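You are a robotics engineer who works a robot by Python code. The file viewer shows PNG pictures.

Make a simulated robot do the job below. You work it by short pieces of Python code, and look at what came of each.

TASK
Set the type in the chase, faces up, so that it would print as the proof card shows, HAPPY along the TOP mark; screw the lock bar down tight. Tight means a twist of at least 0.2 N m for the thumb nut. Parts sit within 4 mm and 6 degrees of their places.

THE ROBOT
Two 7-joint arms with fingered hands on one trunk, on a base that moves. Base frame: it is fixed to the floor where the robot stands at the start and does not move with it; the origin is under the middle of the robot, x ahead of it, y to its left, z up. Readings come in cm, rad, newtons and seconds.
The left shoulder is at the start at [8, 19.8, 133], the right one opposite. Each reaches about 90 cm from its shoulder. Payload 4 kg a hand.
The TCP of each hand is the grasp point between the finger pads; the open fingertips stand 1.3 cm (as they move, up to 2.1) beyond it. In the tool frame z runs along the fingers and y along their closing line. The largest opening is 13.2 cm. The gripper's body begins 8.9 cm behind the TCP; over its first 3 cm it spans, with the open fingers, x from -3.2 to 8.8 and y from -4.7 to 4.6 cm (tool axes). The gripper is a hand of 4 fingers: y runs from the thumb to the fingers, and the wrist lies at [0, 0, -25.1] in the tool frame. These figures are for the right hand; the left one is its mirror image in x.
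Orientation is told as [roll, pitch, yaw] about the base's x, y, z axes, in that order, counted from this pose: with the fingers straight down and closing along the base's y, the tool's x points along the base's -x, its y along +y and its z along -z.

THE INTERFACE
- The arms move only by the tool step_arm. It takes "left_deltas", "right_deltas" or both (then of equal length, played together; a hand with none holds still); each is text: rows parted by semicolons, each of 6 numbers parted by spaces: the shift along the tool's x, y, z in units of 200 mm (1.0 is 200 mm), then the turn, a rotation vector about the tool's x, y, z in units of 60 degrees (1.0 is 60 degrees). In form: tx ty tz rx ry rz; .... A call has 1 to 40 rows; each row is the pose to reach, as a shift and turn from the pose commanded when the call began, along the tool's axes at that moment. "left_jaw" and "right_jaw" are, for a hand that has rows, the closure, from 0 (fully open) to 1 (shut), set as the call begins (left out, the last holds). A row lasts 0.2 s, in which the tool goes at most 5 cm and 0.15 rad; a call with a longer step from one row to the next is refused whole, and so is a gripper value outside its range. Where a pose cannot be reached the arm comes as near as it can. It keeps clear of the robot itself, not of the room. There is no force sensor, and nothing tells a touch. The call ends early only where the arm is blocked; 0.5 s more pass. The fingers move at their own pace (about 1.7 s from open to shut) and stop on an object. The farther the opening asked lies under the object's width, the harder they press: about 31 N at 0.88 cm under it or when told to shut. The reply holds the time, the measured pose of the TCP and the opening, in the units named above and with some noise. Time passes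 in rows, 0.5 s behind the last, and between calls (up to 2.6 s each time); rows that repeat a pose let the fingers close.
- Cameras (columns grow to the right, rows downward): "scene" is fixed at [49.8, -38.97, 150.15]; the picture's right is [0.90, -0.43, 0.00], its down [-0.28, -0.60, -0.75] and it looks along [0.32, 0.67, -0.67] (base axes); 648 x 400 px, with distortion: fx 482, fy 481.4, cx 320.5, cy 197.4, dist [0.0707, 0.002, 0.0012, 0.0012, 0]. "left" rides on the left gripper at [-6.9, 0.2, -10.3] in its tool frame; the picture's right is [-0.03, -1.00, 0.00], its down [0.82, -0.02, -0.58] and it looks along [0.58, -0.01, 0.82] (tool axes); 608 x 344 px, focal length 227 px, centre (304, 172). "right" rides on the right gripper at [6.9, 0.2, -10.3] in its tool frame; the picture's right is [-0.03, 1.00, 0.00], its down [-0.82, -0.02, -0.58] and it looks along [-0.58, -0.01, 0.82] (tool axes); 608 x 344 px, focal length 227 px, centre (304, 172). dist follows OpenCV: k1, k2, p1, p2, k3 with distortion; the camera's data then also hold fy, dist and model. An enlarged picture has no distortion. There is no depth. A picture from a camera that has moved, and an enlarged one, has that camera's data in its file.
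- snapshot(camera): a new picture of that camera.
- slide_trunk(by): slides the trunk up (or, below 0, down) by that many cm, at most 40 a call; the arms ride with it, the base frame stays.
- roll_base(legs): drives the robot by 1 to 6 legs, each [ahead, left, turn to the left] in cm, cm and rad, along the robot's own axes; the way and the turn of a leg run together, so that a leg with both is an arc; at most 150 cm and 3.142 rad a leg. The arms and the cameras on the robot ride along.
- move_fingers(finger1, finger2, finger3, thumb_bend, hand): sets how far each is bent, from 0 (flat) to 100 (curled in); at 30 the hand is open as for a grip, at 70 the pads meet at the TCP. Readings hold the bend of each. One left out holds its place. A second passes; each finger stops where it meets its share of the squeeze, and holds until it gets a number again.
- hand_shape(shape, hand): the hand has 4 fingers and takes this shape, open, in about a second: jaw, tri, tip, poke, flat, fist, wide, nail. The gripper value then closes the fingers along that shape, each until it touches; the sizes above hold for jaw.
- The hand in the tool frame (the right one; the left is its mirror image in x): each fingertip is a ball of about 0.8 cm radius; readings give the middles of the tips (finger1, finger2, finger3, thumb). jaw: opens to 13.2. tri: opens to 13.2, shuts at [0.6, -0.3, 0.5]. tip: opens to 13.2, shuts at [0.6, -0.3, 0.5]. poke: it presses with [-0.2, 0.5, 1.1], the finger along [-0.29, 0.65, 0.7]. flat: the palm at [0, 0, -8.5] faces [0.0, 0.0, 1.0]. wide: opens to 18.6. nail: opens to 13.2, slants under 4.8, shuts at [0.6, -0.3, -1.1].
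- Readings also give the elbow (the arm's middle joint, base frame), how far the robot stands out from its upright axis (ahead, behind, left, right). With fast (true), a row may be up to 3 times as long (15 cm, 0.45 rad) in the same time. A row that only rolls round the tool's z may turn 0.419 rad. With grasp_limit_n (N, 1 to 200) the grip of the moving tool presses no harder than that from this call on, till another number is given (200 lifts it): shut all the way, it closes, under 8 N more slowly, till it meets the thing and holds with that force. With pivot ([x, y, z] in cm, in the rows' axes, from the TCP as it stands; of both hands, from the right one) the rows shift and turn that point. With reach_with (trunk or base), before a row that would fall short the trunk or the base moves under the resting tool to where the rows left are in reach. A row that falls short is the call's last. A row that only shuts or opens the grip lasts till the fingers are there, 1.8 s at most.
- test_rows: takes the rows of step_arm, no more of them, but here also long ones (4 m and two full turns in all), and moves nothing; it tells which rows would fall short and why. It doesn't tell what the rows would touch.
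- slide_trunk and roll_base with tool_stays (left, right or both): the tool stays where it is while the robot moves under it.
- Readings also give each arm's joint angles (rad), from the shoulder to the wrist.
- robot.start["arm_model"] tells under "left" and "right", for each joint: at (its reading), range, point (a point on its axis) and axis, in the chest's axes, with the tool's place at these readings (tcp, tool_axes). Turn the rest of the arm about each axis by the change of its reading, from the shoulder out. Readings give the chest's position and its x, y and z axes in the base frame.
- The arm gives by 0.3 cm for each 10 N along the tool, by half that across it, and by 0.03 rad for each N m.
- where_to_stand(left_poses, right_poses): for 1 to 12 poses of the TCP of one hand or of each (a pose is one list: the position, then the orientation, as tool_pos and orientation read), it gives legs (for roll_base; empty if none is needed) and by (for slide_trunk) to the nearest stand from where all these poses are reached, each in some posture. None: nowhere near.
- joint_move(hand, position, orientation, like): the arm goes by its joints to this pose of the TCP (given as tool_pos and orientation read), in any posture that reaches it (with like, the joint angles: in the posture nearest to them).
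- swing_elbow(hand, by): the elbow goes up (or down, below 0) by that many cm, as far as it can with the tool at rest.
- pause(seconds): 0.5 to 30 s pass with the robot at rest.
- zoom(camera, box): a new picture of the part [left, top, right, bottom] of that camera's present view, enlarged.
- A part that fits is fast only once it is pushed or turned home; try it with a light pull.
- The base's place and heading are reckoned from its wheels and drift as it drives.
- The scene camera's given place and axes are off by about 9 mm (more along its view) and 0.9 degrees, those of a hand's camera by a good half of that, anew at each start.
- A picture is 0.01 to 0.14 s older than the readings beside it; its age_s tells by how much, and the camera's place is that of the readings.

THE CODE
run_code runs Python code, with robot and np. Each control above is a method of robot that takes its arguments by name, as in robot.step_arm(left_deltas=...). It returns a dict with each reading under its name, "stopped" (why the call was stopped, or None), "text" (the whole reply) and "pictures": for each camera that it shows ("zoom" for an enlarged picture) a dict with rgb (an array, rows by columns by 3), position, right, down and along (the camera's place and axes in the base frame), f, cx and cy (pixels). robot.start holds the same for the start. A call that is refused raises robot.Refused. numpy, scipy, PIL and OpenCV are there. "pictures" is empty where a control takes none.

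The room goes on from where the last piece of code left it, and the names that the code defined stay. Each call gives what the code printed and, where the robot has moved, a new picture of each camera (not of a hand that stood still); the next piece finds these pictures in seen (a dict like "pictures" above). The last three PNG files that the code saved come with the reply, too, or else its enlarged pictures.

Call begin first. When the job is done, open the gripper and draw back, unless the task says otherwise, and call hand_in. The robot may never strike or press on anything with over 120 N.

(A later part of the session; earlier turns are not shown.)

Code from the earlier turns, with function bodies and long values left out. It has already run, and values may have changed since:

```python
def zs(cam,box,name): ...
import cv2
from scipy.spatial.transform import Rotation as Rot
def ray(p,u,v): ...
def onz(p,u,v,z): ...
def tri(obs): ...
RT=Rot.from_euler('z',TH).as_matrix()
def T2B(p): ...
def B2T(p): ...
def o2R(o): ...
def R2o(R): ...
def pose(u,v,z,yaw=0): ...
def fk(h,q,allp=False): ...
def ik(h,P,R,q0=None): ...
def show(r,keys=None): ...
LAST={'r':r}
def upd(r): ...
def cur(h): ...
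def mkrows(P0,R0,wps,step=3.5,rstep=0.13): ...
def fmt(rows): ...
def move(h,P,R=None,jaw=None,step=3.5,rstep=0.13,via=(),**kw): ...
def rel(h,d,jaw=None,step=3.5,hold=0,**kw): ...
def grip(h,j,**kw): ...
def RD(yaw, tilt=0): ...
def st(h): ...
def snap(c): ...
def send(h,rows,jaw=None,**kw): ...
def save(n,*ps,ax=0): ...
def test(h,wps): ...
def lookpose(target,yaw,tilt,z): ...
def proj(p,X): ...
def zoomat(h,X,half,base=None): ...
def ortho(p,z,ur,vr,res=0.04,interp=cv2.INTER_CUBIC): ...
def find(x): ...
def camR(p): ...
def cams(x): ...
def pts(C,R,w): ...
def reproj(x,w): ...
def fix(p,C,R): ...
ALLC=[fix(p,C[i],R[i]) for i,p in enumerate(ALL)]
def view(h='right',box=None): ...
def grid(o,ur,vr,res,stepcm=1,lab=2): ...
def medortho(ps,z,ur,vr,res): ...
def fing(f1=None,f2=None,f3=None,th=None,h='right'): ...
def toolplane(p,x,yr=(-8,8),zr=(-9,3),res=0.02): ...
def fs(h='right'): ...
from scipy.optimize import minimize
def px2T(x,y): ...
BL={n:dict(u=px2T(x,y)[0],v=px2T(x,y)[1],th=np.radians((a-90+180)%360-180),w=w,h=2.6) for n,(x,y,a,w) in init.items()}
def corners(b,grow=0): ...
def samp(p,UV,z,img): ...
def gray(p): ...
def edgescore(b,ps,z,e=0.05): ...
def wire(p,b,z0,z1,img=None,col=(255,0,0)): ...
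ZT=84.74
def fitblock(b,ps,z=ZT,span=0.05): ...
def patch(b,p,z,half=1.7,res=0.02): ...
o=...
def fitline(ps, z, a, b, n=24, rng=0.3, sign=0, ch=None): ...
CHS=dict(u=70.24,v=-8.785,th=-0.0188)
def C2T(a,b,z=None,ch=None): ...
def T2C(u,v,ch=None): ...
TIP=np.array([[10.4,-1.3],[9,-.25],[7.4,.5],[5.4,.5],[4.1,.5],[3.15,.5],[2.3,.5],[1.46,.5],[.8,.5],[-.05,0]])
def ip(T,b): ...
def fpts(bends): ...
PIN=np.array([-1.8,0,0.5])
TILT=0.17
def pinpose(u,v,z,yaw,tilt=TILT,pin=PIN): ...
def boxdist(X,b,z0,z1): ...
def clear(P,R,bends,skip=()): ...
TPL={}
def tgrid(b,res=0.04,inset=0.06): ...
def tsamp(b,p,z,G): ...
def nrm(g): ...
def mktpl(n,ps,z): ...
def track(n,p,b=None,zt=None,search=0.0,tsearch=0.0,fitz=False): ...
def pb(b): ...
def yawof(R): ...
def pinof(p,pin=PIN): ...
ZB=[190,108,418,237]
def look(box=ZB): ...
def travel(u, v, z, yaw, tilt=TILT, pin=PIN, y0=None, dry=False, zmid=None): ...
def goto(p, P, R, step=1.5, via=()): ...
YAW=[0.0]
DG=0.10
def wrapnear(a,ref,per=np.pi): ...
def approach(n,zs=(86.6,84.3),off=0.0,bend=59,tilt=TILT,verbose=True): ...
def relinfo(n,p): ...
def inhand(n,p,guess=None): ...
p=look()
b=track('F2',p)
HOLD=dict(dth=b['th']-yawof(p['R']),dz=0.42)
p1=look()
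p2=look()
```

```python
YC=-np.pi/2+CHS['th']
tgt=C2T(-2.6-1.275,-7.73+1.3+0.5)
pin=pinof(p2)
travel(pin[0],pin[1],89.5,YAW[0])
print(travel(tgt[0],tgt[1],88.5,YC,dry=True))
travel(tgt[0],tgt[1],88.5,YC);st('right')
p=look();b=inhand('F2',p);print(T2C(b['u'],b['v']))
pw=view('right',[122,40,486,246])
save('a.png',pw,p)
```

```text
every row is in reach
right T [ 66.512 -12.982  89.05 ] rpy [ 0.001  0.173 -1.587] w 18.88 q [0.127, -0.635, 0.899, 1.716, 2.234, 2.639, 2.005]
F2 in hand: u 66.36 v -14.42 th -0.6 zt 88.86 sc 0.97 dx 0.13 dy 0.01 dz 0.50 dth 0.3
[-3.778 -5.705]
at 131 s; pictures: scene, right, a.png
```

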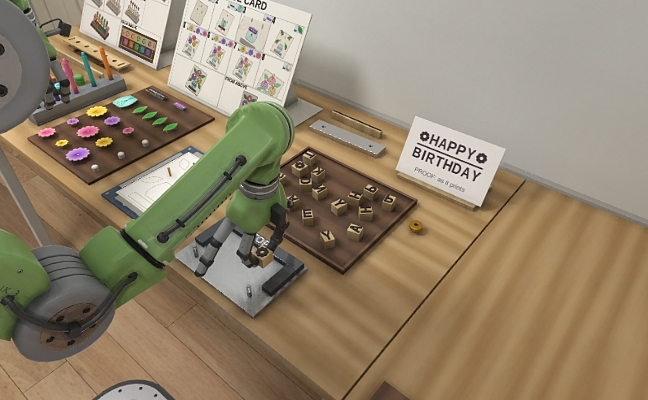

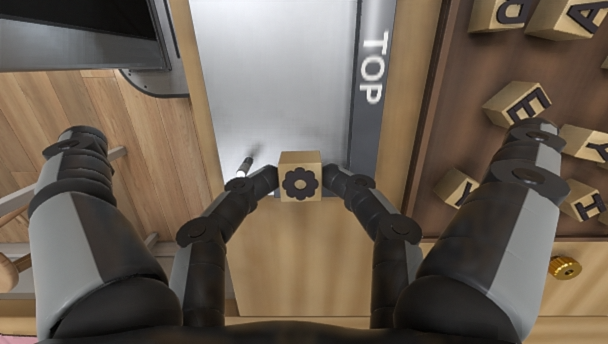

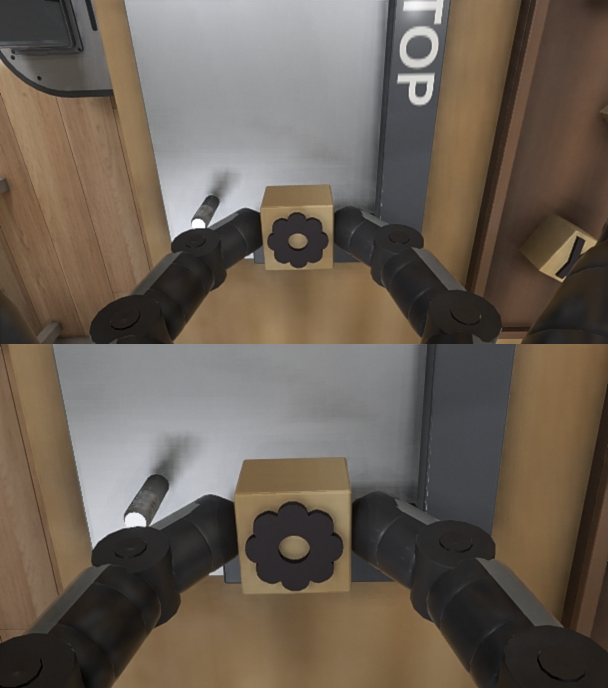

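```python
ZW=83.94;ZF=82.55
ga=np.arange(0.15,2.05,0.03);gb=np.arange(-2.45,2.45,0.03);GA,GB=np.meshgrid(ga,gb,indexing='ij')
def topsamp(p,ch,z=ZW):
    g,ok=samp(p,C2T(GA.ravel(),GB.ravel(),ch=ch).T,z,gray(p));g=g.reshape(GA.shape);ok=ok.reshape(GA.shape)
    lo=cv2.blur(cv2.erode(g,np.ones((15,15))),(15,15));hi=cv2.blur(cv2.dilate(g,np.ones((45,45))),(25,25))
    return np.clip((g-lo)/(hi-lo+8),0,1),ok
L=[topsamp(p,CHS) for p in ALLC[9:]];TOPT=np.median([g for g,ok in L if ok.all()],0)
def chasefit(p,ch=None,fitth=False,search=0.0):
    ch=dict(ch or CHS)
    def f(x):
        g,ok=topsamp(p,dict(u=x[0],v=x[1],th=x[3] if fitth else ch['th']),x[2])
        if ok.mean()<0.45:return 0
        return -nrm(g[ok])@nrm(TOPT[ok])
    x0=np.array([ch['u'],ch['v'],ZW]+([ch['th']] if fitth else []))
    if search:
        g=np.arange(-search,search+1e-6,0.2);x0=min((x0+np.r_[a,d,0,[0]*fitth] for a in g for d in g),key=f)
    s=minimize(f,x0,method='Nelder-Mead',options=dict(initial_simplex=np.vstack([x0,x0+np.diag([.1,.1,.1,.01][:len(x0)])]),xatol=2e-3,fatol=1e-5))
    return s.x,-s.fun
for q in ALLC[9:]:print(chasefit(q,fitth=True))
pt=zoomat('right',T2B(C2T(1.1,0,ZW)),76);print('now',chasefit(pt,fitth=True),chasefit(pt))
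STUD=[T2C(61.95,-1.62),T2C(61.67,-15.72)];print(STUD)
def obstacles():
    O={n:(b,b['zt']-2.1,b['zt']+0.03) for n,b in BL.items()}
    def cb(a,b,h,w,z0,z1):
        c=C2T(a,b);return (dict(u=c[0],v=c[1],th=CHS['th'],h=h,w=w),z0,z1)
    O['wallT']=cb(1.1,0,2.2,19.9,82,ZW);O['wallL']=cb(-3.13,8.83,6.27,2.2,82,ZW);O['wallR']=cb(-3.13,-8.83,6.27,2.2,82,ZW)
    O['studL']=cb(*STUD[0],.6,.6,82,85.4);O['studR']=cb(*STUD[1],.6,.6,82,85.4);O['floor']=cb(-3.8,0,13,20,82,ZF)
    O['card']=(dict(u=111.3,v=-25,th=-0.02,h=10,w=18),82,97);O['card2']=(dict(u=105,v=27,th=0,h=14,w=27),82,110)
    O.update(EXTRA);return O
EXTRA={}
def clear(P,R,bends,skip=(),k=3):
    X=(np.vstack(fpts(bends))@R.T+P)@RT
    d={n:boxdist(X,*o)-0.82 for n,o in obstacles().items() if n not in skip}
    return [(n,round(float(x),2)) for n,x in sorted(d.items(),key=lambda a:a[1])[:k]]
for a,b_ in[(-3.5,-6.3),(-3.5,-5.6),(-3.5,-5.2)]:
    print(a,b_,clear(*pinpose(*C2T(a,b_),84.1,YC),(0,60,60,0)))
save('a.png',pt);save('b.png',(np.dstack([TOPT]*3)*255).astype(np.uint8))
```

```text
(array([70.233, -8.784, 83.913, -0.02 ]), np.float64(0.9969152655061204))
(array([70.234, -8.772, 83.901, -0.02 ]), np.float64(0.9964890881359082))
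(array([70.252, -8.77 , 83.885, -0.019]), np.float64(0.9867532759286828))
(array([70.234, -8.79 , 83.962, -0.02 ]), np.float64(0.9973592729908827))
(array([70.22 , -8.781, 83.961, -0.019]), np.float64(0.9890821400269192))
(array([70.279, -8.807, 83.898, -0.017]), np.float64(0.9905313597305427))
(array([70.23 , -8.772, 83.96 , -0.017]), np.float64(0.9962579374880596))
now (array([70.248, -8.64 , 83.792, -0.019]), np.float64(0.9070618117871933)) (array([70.24 , -8.643, 83.811]), np.float64(0.9072422944107297))
[array([-8.423,  7.008]), array([-8.438, -7.095])]
-3.5 -6.3 [('studR', -0.16), ('wallT', -0.01), ('wallR', 0.62)]
-3.5 -5.6 [('wallT', -0.01), ('studR', 0.31), ('floor', 0.73)]
-3.5 -5.2 [('wallT', -0.01), ('studR', 0.65), ('floor', 0.73)]
at 131 s; pictures: a.png, b.png
```

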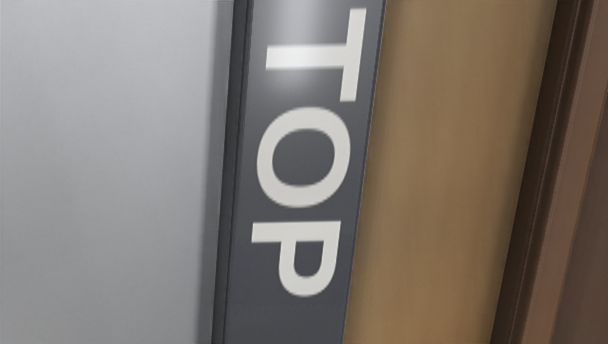

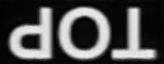

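```python
def shifted(p,d):
    q=dict(p);q['position']=p['position']+d;q['P']=p['P']+d;return q
def clook(box=ZB,verbose=False):
    # picture whose pose is corrected by the TOP mark
    p=look(box)
    w=dict(p,f=226.9,cx=304.,cy=172.)
    pt=zoomat('right',T2B(C2T(1.1,0,ZW)),90,base=w)
    x,sc=chasefit(pt)
    d=T2B(np.array([CHS['u'],CHS['v'],ZW])-x)
    if verbose or sc<0.8 or np.linalg.norm(d)>0.35:print('  chase fit',B2T(d),round(sc,2))
    if sc<0.8:d=d*0
    return shifted(p,d)
def cpb(b):
    c=T2C(b['u'],b['v']);return 'a %.2f b %.2f rot %.1f zt %.2f sc %.2f'%(c[0],c[1],np.degrees(wrapnear(b['th']-CHS['th'],0,2*np.pi)),b['zt'],b.get('sc',0))
def held(n,p):
    pin=pinof(p);yaw=yawof(p['R'])
    b=track(n,p,dict(BL[n],u=pin[0],v=pin[1],th=yaw+HOLD['dth'],zt=pin[2]+HOLD['dz']),fitz=True)
    b['dz']=b['zt']-pin[2];return b
def bring(n,a,b_,zt,step=1.5,first_level=True,dth=0):
    p=clook();b=held(n,p);print(n,'held',cpb(b),'dz %.2f'%b['dz'])
    assert b['sc']>0.8
    d=C2T(a,b_,zt)-[b['u'],b['v'],b['zt']];dy=wrapnear(CHS['th']+dth-b['th'],0,np.pi)
    Rz=Rot.from_euler('z',dy).as_matrix();c=T2B([b['u'],b['v'],b['zt']])
    R=Rz@p['R'];P=c+Rz@(p['P']-c)+T2B(d);YAW[0]+=dy
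    goto(p,P,R,step=step,via=[(P-[0,0,d[2]],R)] if d[2]<-0.4 and first_level else [])
    return b
bring('F2',-3.75,-5.5,86.4);bring('F2',-3.75,-5.5,85.0);bring('F2',-3.75,-5.5,84.6,step=0.3)
p=clook(verbose=True);b=held('F2',p);print(cpb(b),b['dz']);fs()
save('a.png',p);save('b.png',view('scene',[215,225,305,300]))
```

```text
F2 held a -3.79 b -5.84 rot 0.5 zt 89.05 sc 0.97 dz 0.50
F2 held a -3.76 b -5.49 rot 0.2 zt 86.44 sc 0.96 dz 0.46
F2 held a -3.78 b -5.54 rot -0.1 zt 84.89 sc 0.96 dz 0.48
  chase fit [ 0.045 -0.057  0.026] 0.94
a -3.77 b -5.54 rot -0.1 zt 84.87 sc 0.96 0.6675418407999416
133.2 [0.0, 63.0, 63.0, 27.0] 18.88 [[1.76, 10.41, -1.31], [-1.78, 1.88, 0.88], [-1.74, -1.84, 0.86], [1.85, -10.0, -1.15]]
at 133 s; pictures: scene, right, a.png, b.png
```

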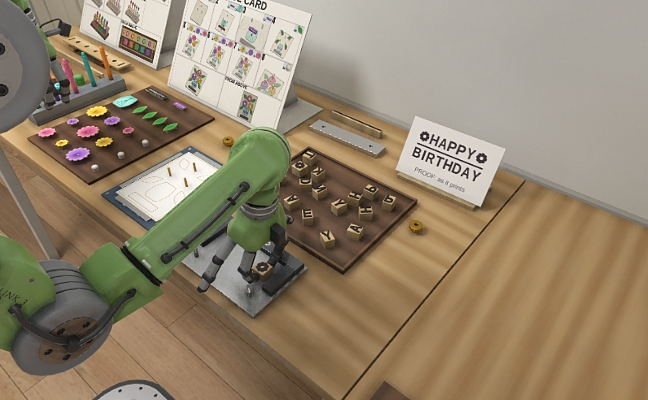

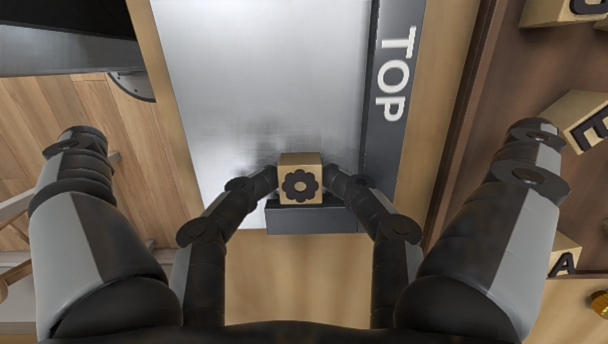

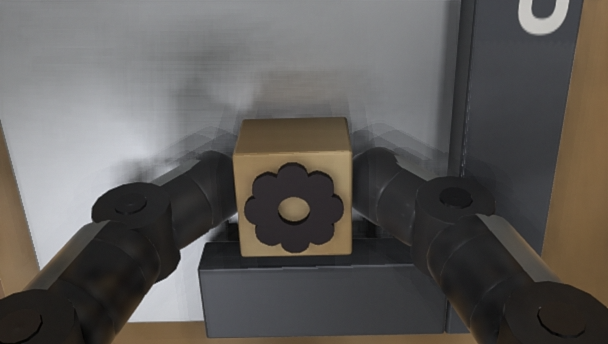

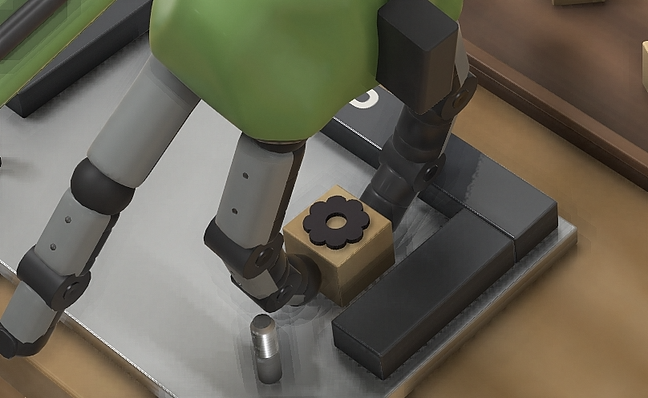

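```python
ZF=82.76;ZC=84.85
BL['F2']=dict(b,zt=ZC)
fing(None,60,60,None);fs()
p=clook();b=track('F2',p,fitz=True);print(cpb(b))
rel('right',[0,0,4.5],step=1.5)
p=clook();b=track('F2',p,fitz=True);print(cpb(b));BL['F2']=track('F2',p);print(cpb(BL['F2']))
fing(0,0,42,100);upd(robot.pause(seconds=2));fs()
save('a.png',view('right'));save('b.png',view('scene',[170,170,330,310]))
```

```text
134.5 [0.0, 61.0, 62.0, 25.0] 18.9 [[1.76, 10.41, -1.31], [-1.83, 2.08, 0.98], [-1.85, -1.98, 0.81], [1.8, -10.07, -1.13]]
a -3.73 b -5.53 rot -0.1 zt 84.92 sc 0.96
a -3.91 b -5.54 rot -0.6 zt 84.95 sc 0.97
a -3.92 b -5.59 rot -0.7 zt 84.85 sc 0.97
139.4 [0.0, 4.0, 42.0, 100.0] 6.09 [[1.76, 10.41, -1.31], [-1.81, 9.96, -1.08], [-1.86, -5.36, 0.59], [1.79, 2.94, -3.21]]
at 139 s; pictures: scene, right, a.png, b.png
```

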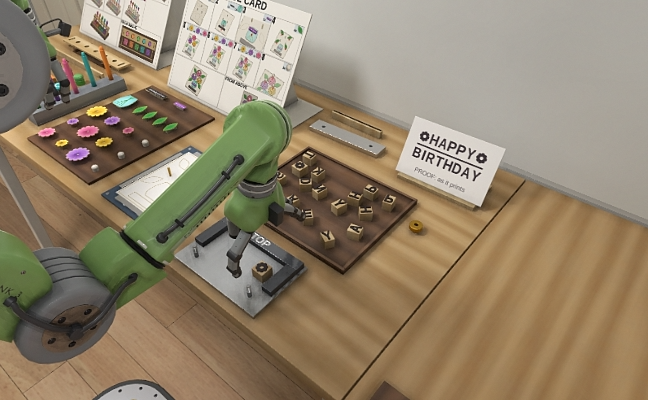

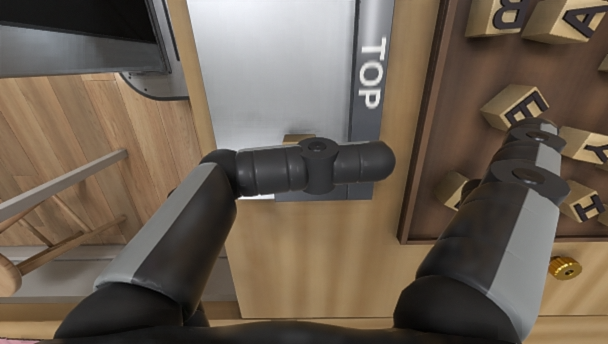

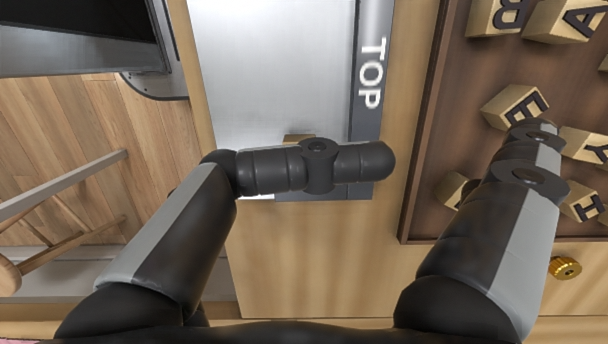

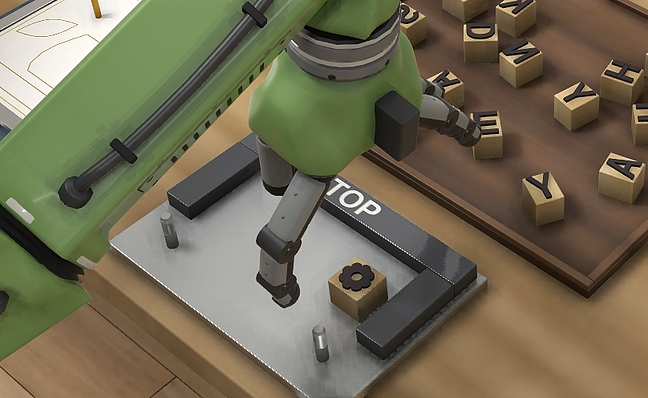

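```python
def fwait(f1=None,f2=None,f3=None,th=None,tol=0.2,h='right'):
    fing(f1,f2,f3,th,h)
    for i in range(6):
        ft=np.array(LAST['r'][h+'_fingertips']);ok=True
        for k,(bb,sg) in enumerate(zip([f1,f2,f3,th],[1,1,-1,-1])):
            if bb is None:continue
            e=ip(TIP,bb)*[sg,1]-ft[k,1:]
            if np.abs(e).max()>(tol if 20<bb<71 else 0.65):ok=False
        if ok:return
        upd(robot.pause(seconds=0.6))
    print('fingers not there',LAST['r'][h+'_fingertips'])
fwait(0,50,50,0);fwait(None,71,71,None);fs()
YP=np.pi+CHS['th']
c=T2C(BL['F2']['u'],BL['F2']['v']);s=C2T(c[0]-1.275-0.8-0.5,c[1])
print(clear(*pinpose(*s,84.0,YP),(0,70,70,0)),clear(*pinpose(*C2T(-3.35,c[1]),84.0,YP),(0,70,70,0),['F2']))
print(travel(s[0],s[1],89,YP,dry=True))
travel(s[0],s[1],89,YP);st('right')
p=clook(verbose=True);print(cpb(track('F2',p,fitz=True)))
save('a.png',p)
```

```text
fingers not there [[1.76, 10.41, -1.31], [-1.76, 8.39, 0.22], [-1.8, -4.02, 0.49], [1.77, -9.92, -1.08]]
fingers not there [[1.76, 10.41, -1.31], [-1.82, 2.88, 1.55], [-1.88, -0.65, 0.42], [1.82, -10.4, -1.39]]
149.1 [0.0, 54.0, 71.0, 19.0] 19.28 [[1.76, 10.41, -1.31], [-1.82, 2.88, 1.55], [-1.88, -0.65, 0.42], [1.82, -10.4, -1.39]]
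[('wallR', 0.1), ('floor', 0.42), ('F2', 0.47)] [('wallR', 0.04), ('floor', 0.42), ('wallT', 1.63)]
right hand would fall short: row 23 (row 23: the arm would meet the robot's body; short by 0.1 cm and 4.346 rad; another posture of the arm reaches the last pose; with reach_with the robot looks for a place from which the rows are in reach)
right fingertips at the last pose, as now bent (base frame): [[70.9, 6.1, 91.3], [65.1, 11.7, 88.0], [63.4, 14.8, 89.0], [62.4, 25.1, 91.4]]
right T [ 65.25  -14.156  89.96 ] rpy [-0.005  0.168 -3.152] w 19.29 q [0.021, -1.105, 1.314, 1.726, 2.368, 2.206, -2.365]
  chase fit [ 0.018 -0.042  0.052] 0.97
a -4.06 b -5.61 rot 23.4 zt 84.60 sc 0.52
at 157 s; pictures: scene, right, a.png
```

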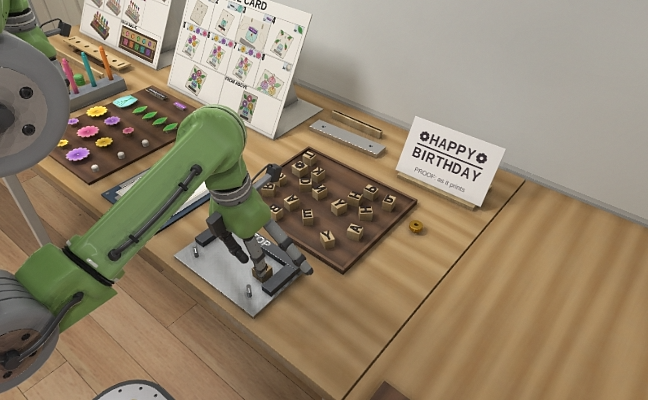

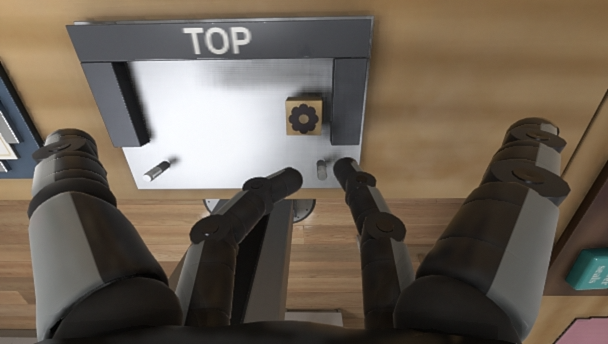

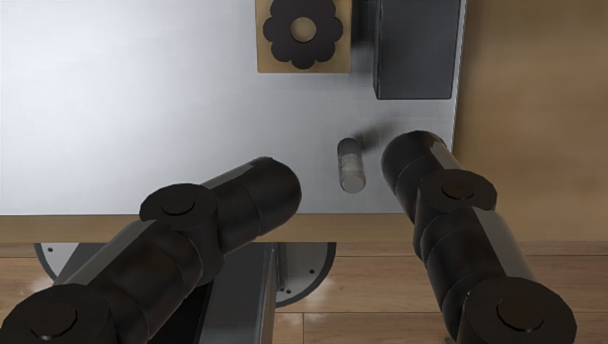

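```python
fing(None,70,70,None);fs();upd(robot.pause(seconds=1));fs()
def limit(n):send('right',[np.zeros(6)],grasp_limit_n=n)
limit(200);fs()
fing(0,60,60,0);fs();fing(None,70,70,None);fs();upd(robot.pause(seconds=1));fs()
fing(None,71,71,None);fs();upd(robot.pause(seconds=1));fs()
```

```text
158.6 [0.0, 60.0, 70.0, 19.0] 19.28 [[1.76, 10.41, -1.31], [-1.81, 2.0, 1.23], [-1.87, -0.79, 0.48], [1.82, -10.4, -1.39]]
159.6 [0.0, 65.0, 70.0, 21.0] 19.28 [[1.76, 10.41, -1.31], [-1.8, 1.38, 0.96], [-1.87, -0.79, 0.48], [1.82, -10.4, -1.39]]
160.0 [0.0, 69.0, 70.0, 19.0] 19.06 [[1.76, 10.41, -1.31], [-1.78, 0.96, 0.61], [-1.87, -0.79, 0.48], [1.82, -10.19, -1.19]]
161.3 [0.0, 60.0, 60.0, 25.0] 18.93 [[1.76, 10.41, -1.31], [-1.76, 2.36, 0.47], [-1.73, -2.41, 0.61], [1.8, -10.11, -1.1]]
162.6 [0.0, 70.0, 70.0, 31.0] 19.1 [[1.76, 10.41, -1.31], [-1.86, 0.85, 0.65], [-1.81, -0.79, 0.58], [1.82, -10.17, -1.31]]
163.6 [0.0, 70.0, 70.0, 13.0] 19.1 [[1.76, 10.41, -1.31], [-1.86, 0.85, 0.65], [-1.81, -0.79, 0.58], [1.74, -10.21, -1.22]]
164.4 [0.0, 70.0, 70.0, 14.0] 19.1 [[1.76, 10.41, -1.31], [-1.87, 0.74, 0.42], [-1.86, -0.63, 0.54], [1.74, -10.21, -1.22]]
165.4 [0.0, 70.0, 70.0, 15.0] 19.1 [[1.76, 10.41, -1.31], [-1.87, 0.74, 0.42], [-1.86, -0.63, 0.54], [1.74, -10.21, -1.22]]
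at 165 s; pictures: scene
```

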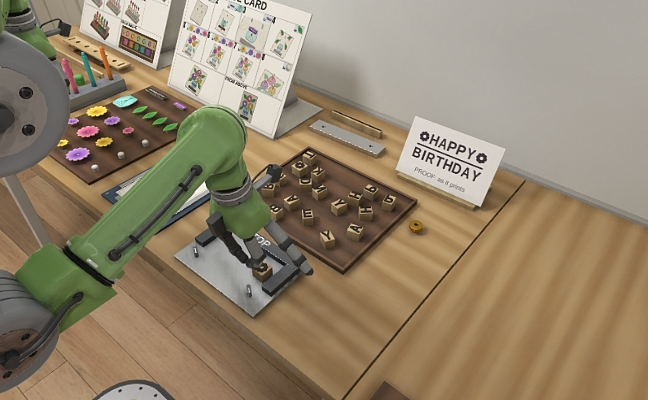

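```python
ZB2=[180,60,428,200]
def cpin(p):
    q=pinof(p);return np.r_[T2C(q[0],q[1]),q[2]]
def cblk(n,p,search=0.3,**k):
    b=track(n,p,search=search,**k);assert b['sc']>0.8,(n,cpb(b));BL[n]=b;return T2C(b['u'],b['v']),wrapnear(b['th']-CHS['th'],0)
def pgoto(p,a,b_,z,yaw=None,step=1.0,tilt=TILT,level=False):
    yaw=YAW[0] if yaw is None else yaw
    P,R=pinpose(*C2T(a,b_),z,yaw,tilt);dz=cpin(p)[2]-z
    goto(p,P,R,step=step,via=[(P+[0,0,dz],R)] if level and dz>0.4 else []);YAW[0]=yaw
n='F2';zp=84.2
c=T2C(BL[n]['u'],BL[n]['v'])
p=clook(ZB2);pgoto(p,c[0]-2.55,c[1],86.2,YP,level=True)
p=clook(ZB2);c,r_=cblk(n,p);print(c,np.degrees(r_),cpin(p));pgoto(p,c[0]-2.5,c[1],zp,YP,level=True)
p=clook(ZB2);c,r_=cblk(n,p);print(c,np.degrees(r_),cpin(p));p0=p
pgoto(p,c[0]-2.075+1.2,c[1],zp,step=0.4)
BL[n].update(zip('uv',C2T(c[0]+1.2,c[1])))
p=clook(ZB2);c,r_=cblk(n,p);print(c,np.degrees(r_),cpin(p),c[0]-cpin(p)[0])
save('a.png',p0,p)
```

```text
[-3.928 -5.647] 0.30278268021243326 [-6.436 -5.603 86.263]
[-3.864 -5.642] -0.3203801620989736 [-6.448 -5.524 84.247]
[-2.606 -5.75 ] -0.25429588979196044 [-4.703 -5.777 84.056] 2.0969947199743375
at 169 s; pictures: scene, right, a.png
```

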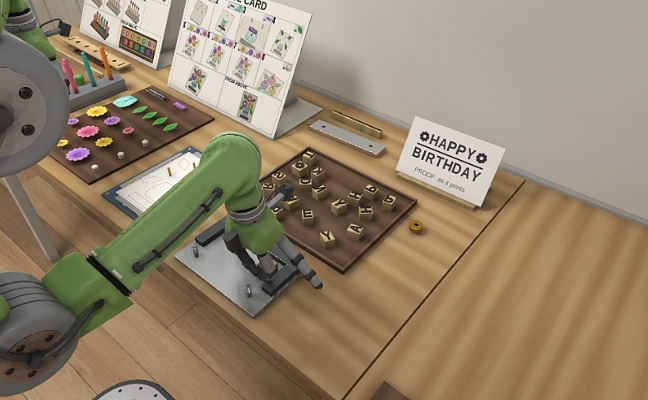

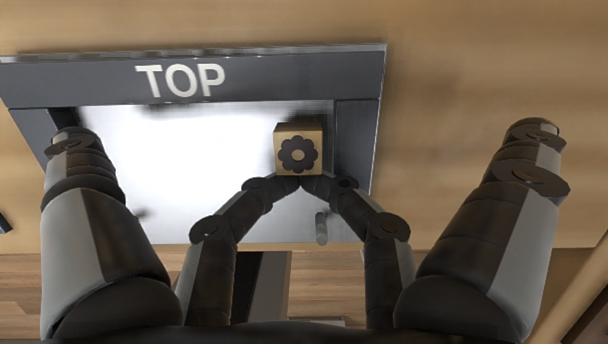

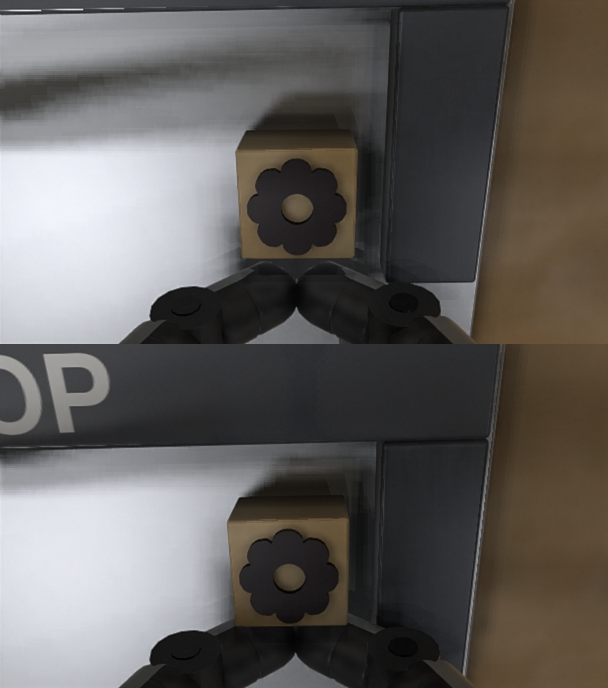

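```python
q=cpin(p);pgoto(p,q[0]+(-1.275-c[0])+0.03,q[1]+0.05,84.25,step=0.35)
BL[n].update(zip('uv',C2T(-1.28,c[1])))
p=clook(ZB2,True);c,r_=cblk(n,p);print(c,np.degrees(r_),cpin(p),c[0]-cpin(p)[0]);p0=p
rel('right',T2B([0.1,0,0]))
p=clook(ZB2,True);c,r_=cblk(n,p);print(c,np.degrees(r_),cpin(p),c[0]-cpin(p)[0])
rel('right',T2B([-0.5,0,0]));rel('right',[0,0,3])
YQ=np.pi/2+CHS['th']
s=C2T(-1.4,c[1]+1.3+1.3);print(clear(*pinpose(*s,84.5,YQ),(0,70,70,0)))
travel(s[0],s[1],87,YQ)
p=clook(ZB2,True);c,r_=cblk(n,p);print(c,np.degrees(r_),cpin(p))
save('a.png',p0,p)
```

```text
chase fit [-0.008 -0.195  0.092] 0.89
[-1.261 -5.747] 0.08753515006445327 [-3.26  -5.759 84.4  ] 1.9994732507018211
  chase fit [-0.033  0.001  0.089] 0.86
[-1.235 -5.729] -0.02011406881968871 [-3.208 -5.755 84.309] 1.9728286115619496
[('wallT', -0.01), ('F2', 0.48), ('floor', 0.92)]
  chase fit [-0.011  0.063 -0.03 ] 0.4
[-1.332 -5.747] 0.13640846418751526 [-1.419 -3.327 87.023]
at 175 s; pictures: scene, right, a.png
```

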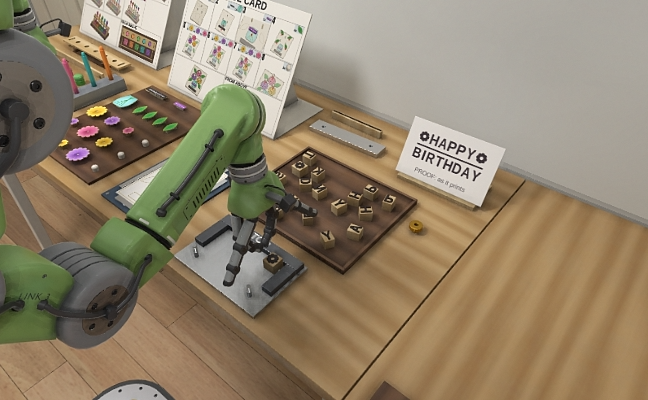

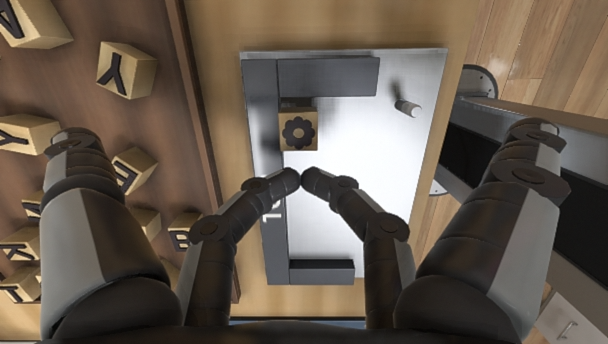

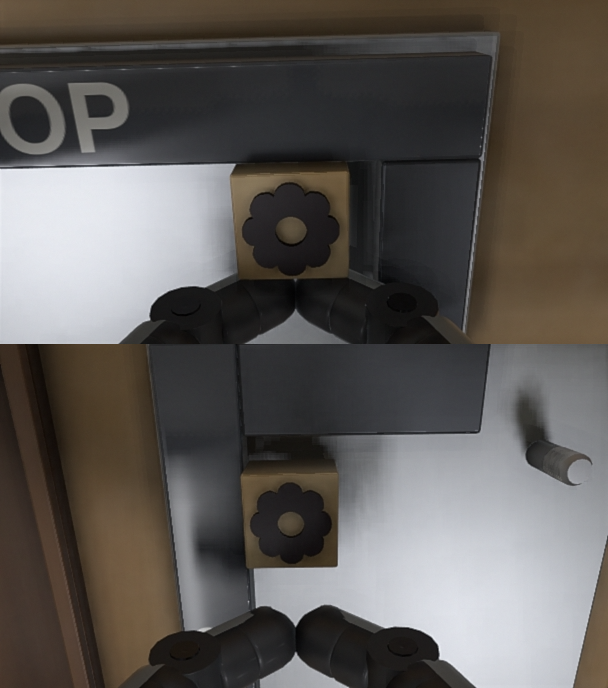

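```python
def blook(n,a=None,box=ZB2):
    # picture whose pose is corrected by a block of known height (and known a)
    p=look(box);b=track(n,p,search=0.3,fitz=True);assert b['sc']>0.8,cpb(b)
    d=np.array([0,0,ZC-b['zt']])
    if a is not None:
        c=T2C(b['u'],b['v']);d[:2]=C2T(a,c[1])-C2T(*c)
    BL[n]=dict(b,u=b['u']+d[0],v=b['v']+d[1],zt=ZC)
    return shifted(p,T2B(d)),T2C(BL[n]['u'],BL[n]['v']),wrapnear(b['th']-CHS['th'],0)
p,c,r_=blook(n,-1.27);print(c,cpin(p));pgoto(p,-1.6,c[1]+2.5,85.3,YQ,level=True)
p,c,r_=blook(n,-1.27);print(c,cpin(p));pgoto(p,-1.6,c[1]+2.5,84.45,YQ)
p,c,r_=blook(n,-1.27);print(c,cpin(p));pgoto(p,-1.6,c[1]+2.1-0.6,84.45,YQ,step=0.3)
BL[n].update(zip('uv',C2T(-1.27,c[1]-0.6)))
for i in range(3):
    p,c,r_=blook(n,-1.27);q=cpin(p);print(c,np.degrees(r_),q,q[1]-c[1])
    if q[1]-c[1]<2.02:break
    rel('right',T2B([0,-0.12,0]))
save('a.png',p)
```

```text
[-1.27 -5.67] [-1.357 -3.327 87.239]
[-1.27  -5.787] [-1.63  -3.138 85.353]
[-1.27  -5.759] [-1.51  -3.301 84.438]
[-1.27  -6.448] 0.3650375706093555 [-1.673 -4.359 84.382] 2.0891146419340894
[-1.27  -6.399] 0.45376249431809385 [-1.725 -4.298 84.338] 2.100959483144094
[-1.27  -6.561] -0.17258072522245813 [-1.664 -4.492 84.411] 2.068776602027521
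at 180 s; pictures: scene, right, a.png
```

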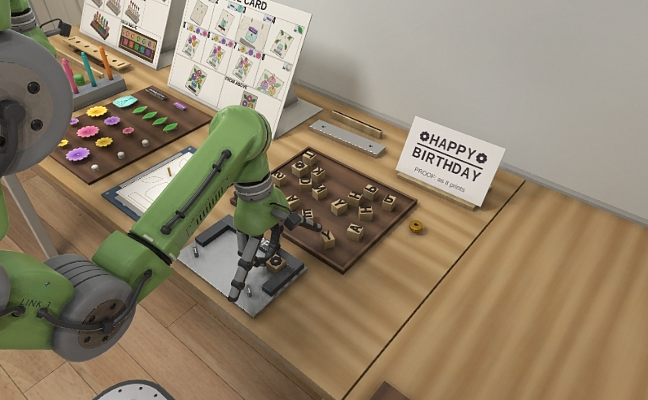

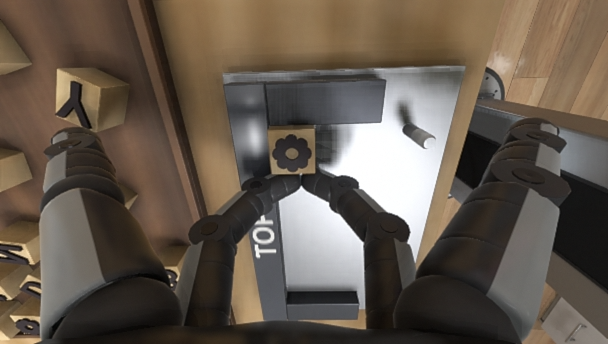

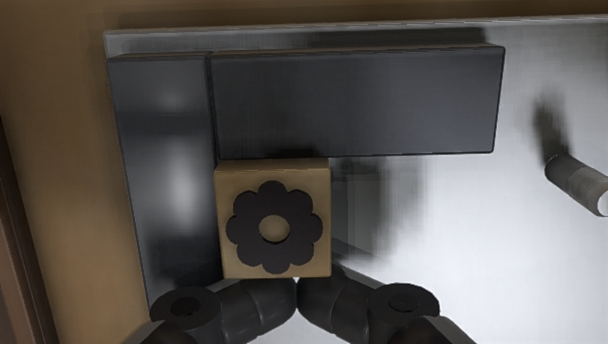

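```python
def rise(z=89.3):
    P,R=cur('right');dz=z-(P+R@PIN)[2]
    if dz>0.2:rel('right',[0,0,dz],step=1.5)
def pick(n,yaw,tilt=TILT,zg=84.3,off=0.0,bend=59,idle=(0,0)):
    b=BL[n];yaw=wrapnear(b['th']+np.pi/2,yaw)
    P,R=pinpose(b['u'],b['v'],zg,yaw,tilt);P=P+R[:,1]*off
    cl=clear(P,R,(idle[0],bend,bend,idle[1]),[n]);print(n,'yaw %.2f'%yaw,cl);assert cl[0][1]>-0.1
    rise();fwait(idle[0],bend,bend,idle[1])
    travel(b['u'],b['v'],89.3,yaw,tilt)
    p=approach(n,zs=(86.2,zg),off=off,bend=None,tilt=tilt)
    return p
def grab(n):
    p=look();b=track(n,p,fitz=True);HOLD.update(dth=b['th']-yawof(p['R']),dz=b['zt']-pinof(p)[2])
    limit(14);fing(None,70,70,None)
    for i in range(4):
        ft=np.array(LAST['r']['right_fingertips'])
        if ft[1,1]-ft[2,1]<BL[n].get('gw',2.55)+1.45:break
        upd(robot.pause(seconds=0.6))
    fs()
    rel('right',[0,0,2.5],step=0.9);p=look();b=inhand(n,p);assert b['sc']>0.85 and b['zt']>86.5
    rise();return p
rel('right',T2B([0,0.6,0]))
BL['F2'].update(zip('uv',C2T(-1.27,-6.44)))
p=pick('H2',0.72)
pz=view('right',[266,160,342,203])
b=track('H2',p);o=np.nan_to_num(patch(b,pz,84.88,1.5,0.008)).astype(np.uint8)
save('a.png',p);save('b.png',o,o[::-1,::-1],ax=1)
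```

```text
H2 yaw 0.72 [('Y1', 0.61), ('P2', 0.99), ('E', 1.59)]
H2 u 89.65 v -19.84 th -48.3 zt 84.74 sc 0.91 pinch off x -0.00 y 0.11 z 89.33 yawerr -0.2
H2 u 89.67 v -19.78 th -48.4 zt 84.74 sc 0.86 pinch off x 0.02 y -0.08 z 86.28 yawerr -0.0
Traceback (most recent call last):
  File "code39", line 25, in <module>
    p=pick('H2',0.72)
  File "code39", line 11, in pick
    p=approach(n,zs=(86.2,zg),off=off,bend=None,tilt=tilt)
  File "code27", line 9, in approach
    assert b['sc']>0.85,pb(b)
           ^^^^^^^^^^^^
AssertionError: u 89.84 v -19.82 th -48.2 zt 84.74 sc 0.84
at 187 s; pictures: scene, right, 364_zoom.png, 366_zoom.png, 368_zoom.png
```

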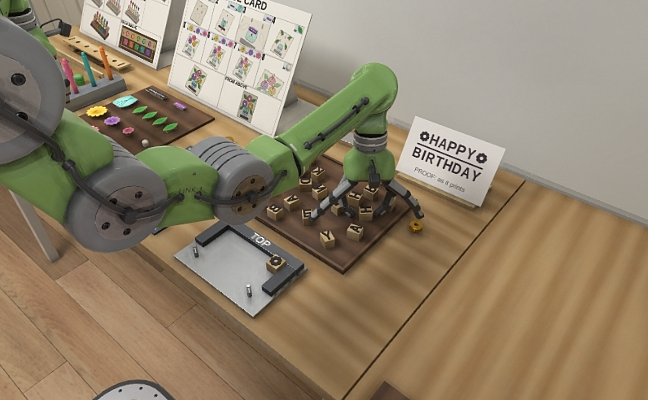

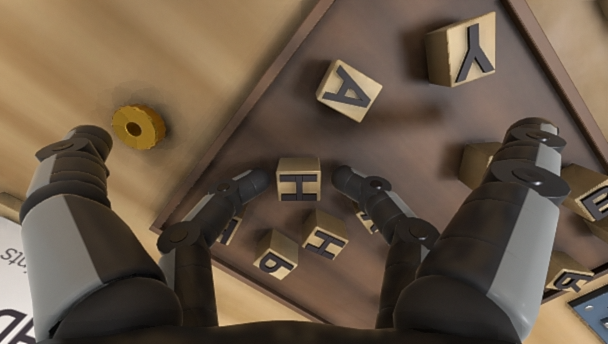

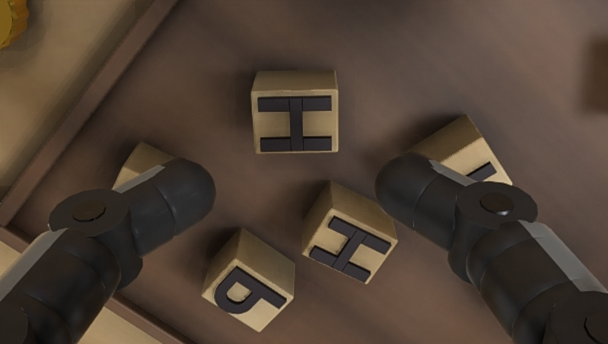

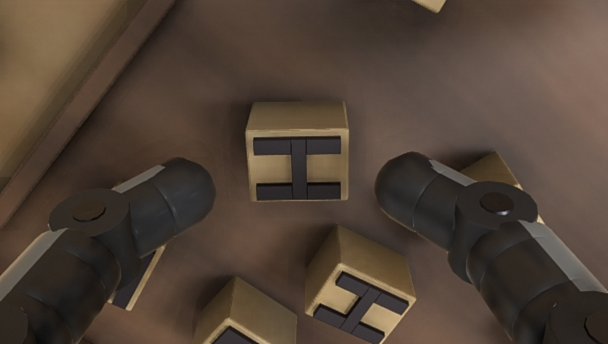

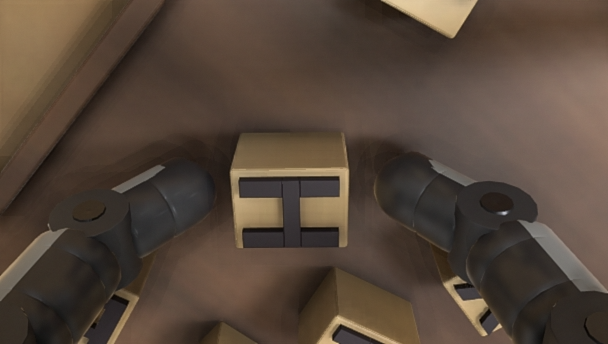

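```python
def refresh(n,p):
    b=track(n,p,search=0.15)
    def f(x):return -edgescore(dict(b,u=x[0],v=x[1],th=x[2]),[p],x[3],e=0.035)
    x0=np.array([b['u'],b['v'],b['th'],b['zt']])
    s=minimize(lambda x:f(x)+20*(x[3]-x0[3])**2,x0,method='Nelder-Mead',options=dict(initial_simplex=np.vstack([x0,x0+np.diag([.04,.04,.02,.05])]),xatol=1e-3,fatol=1e-2))
    print('  rect - glyph',(s.x-x0)*[1,1,57.3,1])
    b2=dict(b,u=s.x[0],v=s.x[1],th=s.x[2],zt=s.x[3])
    return b,b2
p=look();b,b2=refresh('H2',p)
def big(p,bs,k=2):
    q=dict(p,rgb=cv2.resize(p['rgb'],None,fx=k,fy=k,interpolation=cv2.INTER_CUBIC),f=p['f']*k,cx=p['cx']*k,cy=p['cy']*k);img=q['rgb'].copy()
    for b,col in zip(bs,[(255,0,0),(0,255,0),(0,128,255)]*9):wire(q,b,b['zt']-2.08,b['zt'],img,col)
    return img
save('a.png',big(p,[b,b2],3)[330:830,600:1200])
```

```text
rect - glyph [ 0.037 -0.017 -0.205 -0.09 ]
at 187 s; pictures: a.png
```

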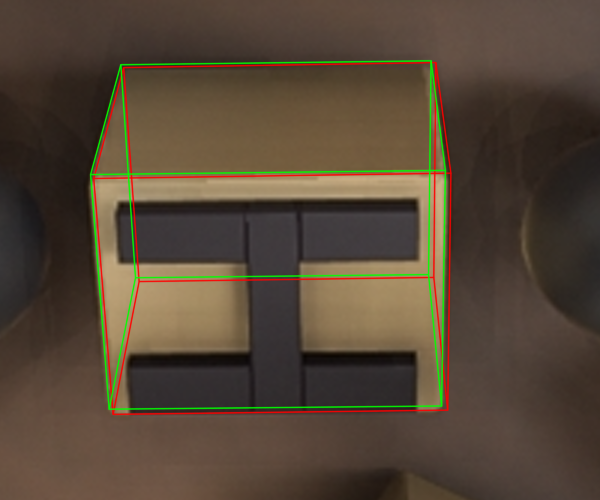

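```python
def retpl(n,p):
    b,b2=refresh(n,p)
    assert np.hypot(b2['u']-b['u'],b2['v']-b['v'])<0.2 and abs(b2['zt']-b['zt'])<0.3
    G=tgrid(b2);TPL[n]=(G,nrm(tsamp(b2,p,b2['zt']+DG,G)[0]));BL[n]=dict(b2,zt=b['zt'])
def approach(n,zs=(86.6,84.3),off=0.0,bend=59,tilt=TILT,verbose=True):
    for z in list(zs)+[None]:
        p=look();b=track(n,p,search=0.3);BL[n]=b
        assert b['sc']>0.72,pb(b)
        yaw=wrapnear(b['th']+np.pi/2,YAW[0]);pin=pinof(p)
        e=RD(yaw).T@T2B(pin-[b['u'],b['v'],0]);
        if verbose:print(' ',n,pb(b),'off x %.2f y %.2f z %.2f yawerr %.1f'%(e[0],e[1],pin[2],np.degrees(wrapnear(yawof(p['R'])-yaw,0))))
        if z is None:
            if abs(e[0])<0.14 and abs(e[1]-off)<0.2 and abs(pin[2]-zs[-1])<0.17:return p
            z=zs[-1]
        P,R=pinpose(b['u'],b['v'],z,yaw,tilt);P=P+R[:,1]*off;YAW[0]=yaw
        via=[(P+[0,0,pin[2]-z],R)] if pin[2]-z>0.5 else []
        goto(p,P,R,via=via)
    return look()
def release(n,b2=60,b3=60):
    limit(200);fwait(None,b2,b3,None,tol=0.25)
def place(n,a,b_,yaw=None,tilt=TILT):
    yaw=wrapnear(CHS['th']-HOLD['dth'],YQ if yaw is None else yaw,2*np.pi if BL[n].get('sym') is None else np.pi)
    if yaw>3.5:yaw-=2*np.pi
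    s=C2T(a,b_);cl=clear(*pinpose(*s,84.3,yaw,tilt),(0,60,60,0),[n]);print('place yaw %.2f'%yaw,cl);assert cl[0][1]>-0.05
    travel(s[0],s[1],89.3,yaw,tilt)
    bring(n,a,b_,87.3);bring(n,a,b_,85.5);bring(n,a,b_,ZC-0.03,step=0.35)
    p=clook();b=held(n,p);print(n,'down',cpb(b),'dz %.2f'%b['dz'])
    if b['zt']>ZC+0.13:
        rel('right',[0,0,ZC-0.03-b['zt']],step=0.2);p=clook();b=held(n,p);print(n,'down',cpb(b),'dz %.2f'%b['dz'])
    assert b['zt']<ZC+0.2
    BL[n]=dict(b,zt=ZC);release(n);rise(87.3)
    p=clook(ZB2);cblk(n,p);print(n,'placed',cpb(BL[n]));return p
retpl('H2',look());grab('H2')
p=place('H2',-3.9,-7.74+2.6+1.0+0.12)
save('a.png',p)
```

```text
rect - glyph [ 0.04  -0.013 -0.182 -0.1  ]
188.7 [0.0, 63.0, 62.0, 31.0] 18.45 [[1.76, 10.41, -1.31], [-1.78, 1.82, 0.78], [-1.85, -1.86, 0.83], [1.82, -9.56, -0.88]]
H2 in hand: u 89.72 v -19.61 th -49.0 zt 87.12 sc 1.00 dx -0.11 dy -0.05 dz 0.33 dth -0.9
place yaw 1.56 [('F2', 0.32), ('wallT', 0.41), ('floor', 0.72)]
  chase fit [-1.272 -1.443  3.208] 0.32
H2 held a -4.08 b -4.07 rot -0.6 zt 89.88 sc 0.95 dz 0.36
  chase fit [ 0.506 -0.044 -0.045] 0.22
H2 held a -3.88 b -3.73 rot -0.2 zt 87.20 sc 0.94 dz 0.39
  chase fit [ 0.021 -0.012  0.003] 0.34
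H2 held a -3.90 b -4.17 rot -0.1 zt 85.71 sc 0.94 dz 0.39
  chase fit [-0.018 -0.098  0.034] 0.34
H2 down a -3.88 b -4.01 rot -0.1 zt 84.71 sc 0.94 dz 0.40
  chase fit [ 0.088 -0.001 -0.075] 0.47
H2 placed a -3.99 b -4.08 rot 0.5 zt 84.85 sc 0.93
at 198 s; pictures: scene, right, a.png
```

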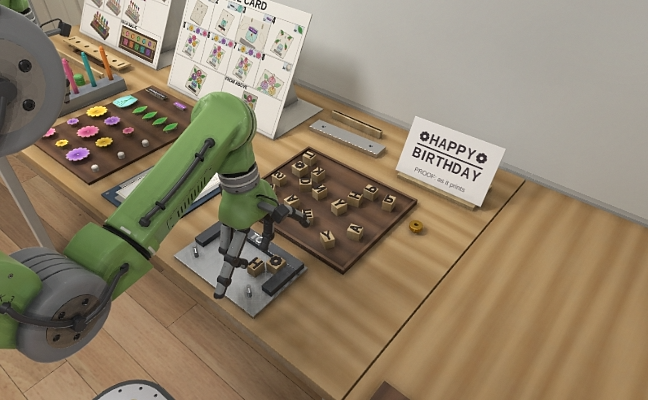

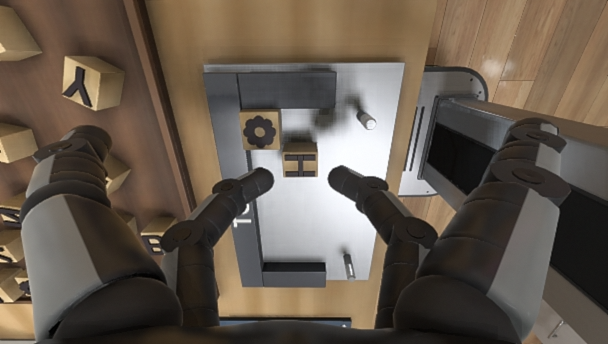

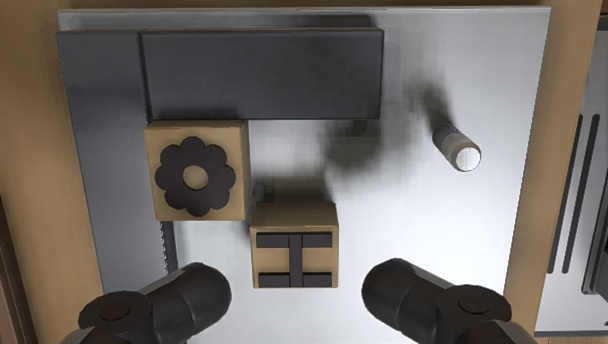

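```python
REF=['F2']
def inview(p,b,m=6):
    uv=proj(p,np.c_[corners(b),[b['zt']]*4]@RT.T);H,W=p['rgb'].shape[:2]
    return (uv[:,0]>m).all() and (uv[:,0]<W-m).all() and (uv[:,1]>m).all() and (uv[:,1]<H-m).all()
def clook(box=ZB2,verbose=False):
    p=look(box);w=dict(p,f=226.9,cx=304.,cy=172.)
    pt=zoomat('right',T2B(C2T(1.1,0,ZW)),90,base=w)
    x,sc=chasefit(pt);d=np.array([CHS['u'],CHS['v'],ZW])-x;src='top'
    if sc<0.82 or np.linalg.norm(d)>0.6:
        ds=[]
        for m in REF:
            if inview(p,BL[m]):
                b=track(m,p,fitz=True,search=0.15);e=np.array([BL[m]['u']-b['u'],BL[m]['v']-b['v'],BL[m]['zt']-b['zt']])
                if b['sc']>0.85 and np.linalg.norm(e)<0.6:ds.append(e)
        d=np.mean(ds,0) if ds else np.zeros(3);src='ref%d'%len(ds)
    if verbose or src=='ref0' or np.linalg.norm(d)>0.35:print('  pose fix',src,d,round(sc,2))
    return shifted(p,T2B(d))
def setc(n,a,b_):BL[n].update(zip('uv',C2T(a,b_)))
def shove(n,ag,bg,zp=84.15,stages=(0.35,),skip=()):
    rise(87.3);limit(200);fwait(0,71,71,0)
    c=T2C(BL[n]['u'],BL[n]['v']);h2=BL[n]['h']/2
    for a in np.linspace(c[0]-h2-1.2,ag-h2-0.8,4):
        cl=clear(*pinpose(*C2T(a,c[1]),zp,YP),(0,70,70,0),[n]+list(skip));assert cl[0][1]>-0.1,(a,cl)
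    s=C2T(c[0]-h2-1.25,c[1]);travel(s[0],s[1],87.3,YP)
    p=clook();c,r_=cblk(n,p);pgoto(p,c[0]-h2-1.2,c[1],zp,YP,level=True)
    for k,s in enumerate(list(stages)+[None]):
        p=clook();c,r_=cblk(n,p);q=cpin(p);print('  ',n,cpb(BL[n]),'pusher',q)
        a=ag+0.05 if s is None else min(c[0]+s,ag)
        db=bg-c[1];incontact=c[0]-q[0]<h2+0.9
        db=np.clip(db,-0.3*(a-c[0]),0.3*(a-c[0]))
        via=[] if incontact else [pinpose(*C2T(c[0]-h2-0.85,c[1]),zp,YP)]
        P,R=pinpose(*C2T(a-h2-0.8,(q[1] if incontact else c[1])+db),zp,YP);goto(p,P,R,step=0.4,via=via)
        setc(n,min(a,ag),c[1]+db)
    for i in range(3):
        p=clook();c,r_=cblk(n,p);q=cpin(p);print('  ',n,cpb(BL[n]),'pusher',q,'gap %.2f'%(c[0]-q[0]-h2))
        if c[0]>ag-0.04 or c[0]-q[0]-h2<0.74:break
        rel('right',T2B([ag-c[0]+0.06,0,0]))
    rel('right',T2B([-0.5,0,0]));rise(87.0)
    p=clook();cblk(n,p);print(n,'home',cpb(BL[n]));return p
p=shove('H2',-1.275,-4.04,stages=(0.4,1.0))
print(cpb(track('F2',p)),cpb(track('F2',p,fitz=True)))
save('a.png',p)
```

```text
Traceback (most recent call last):
  File "code42", line 41, in <module>
    p=shove('H2',-1.275,-4.04,stages=(0.4,1.0))
  File "code42", line 26, in shove
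    p=clook();c,r_=cblk(n,p);pgoto(p,c[0]-h2-1.2,c[1],zp,YP,level=True)
                   ~~~~^^^^^
  File "code36", line 6, in cblk
    b=track(n,p,search=search,**k);assert b['sc']>0.8,(n,cpb(b));BL[n]=b;return T2C(b['u'],b['v']),wrapnear(b['th']-CHS['th'],0)
                                          ^^^^^^^^^^^
AssertionError: ('H2', 'a -3.94 b -4.08 rot 0.1 zt 84.85 sc 0.77')
at 203 s; pictures: scene, right, 399_zoom.png, 400_zoom.png
```

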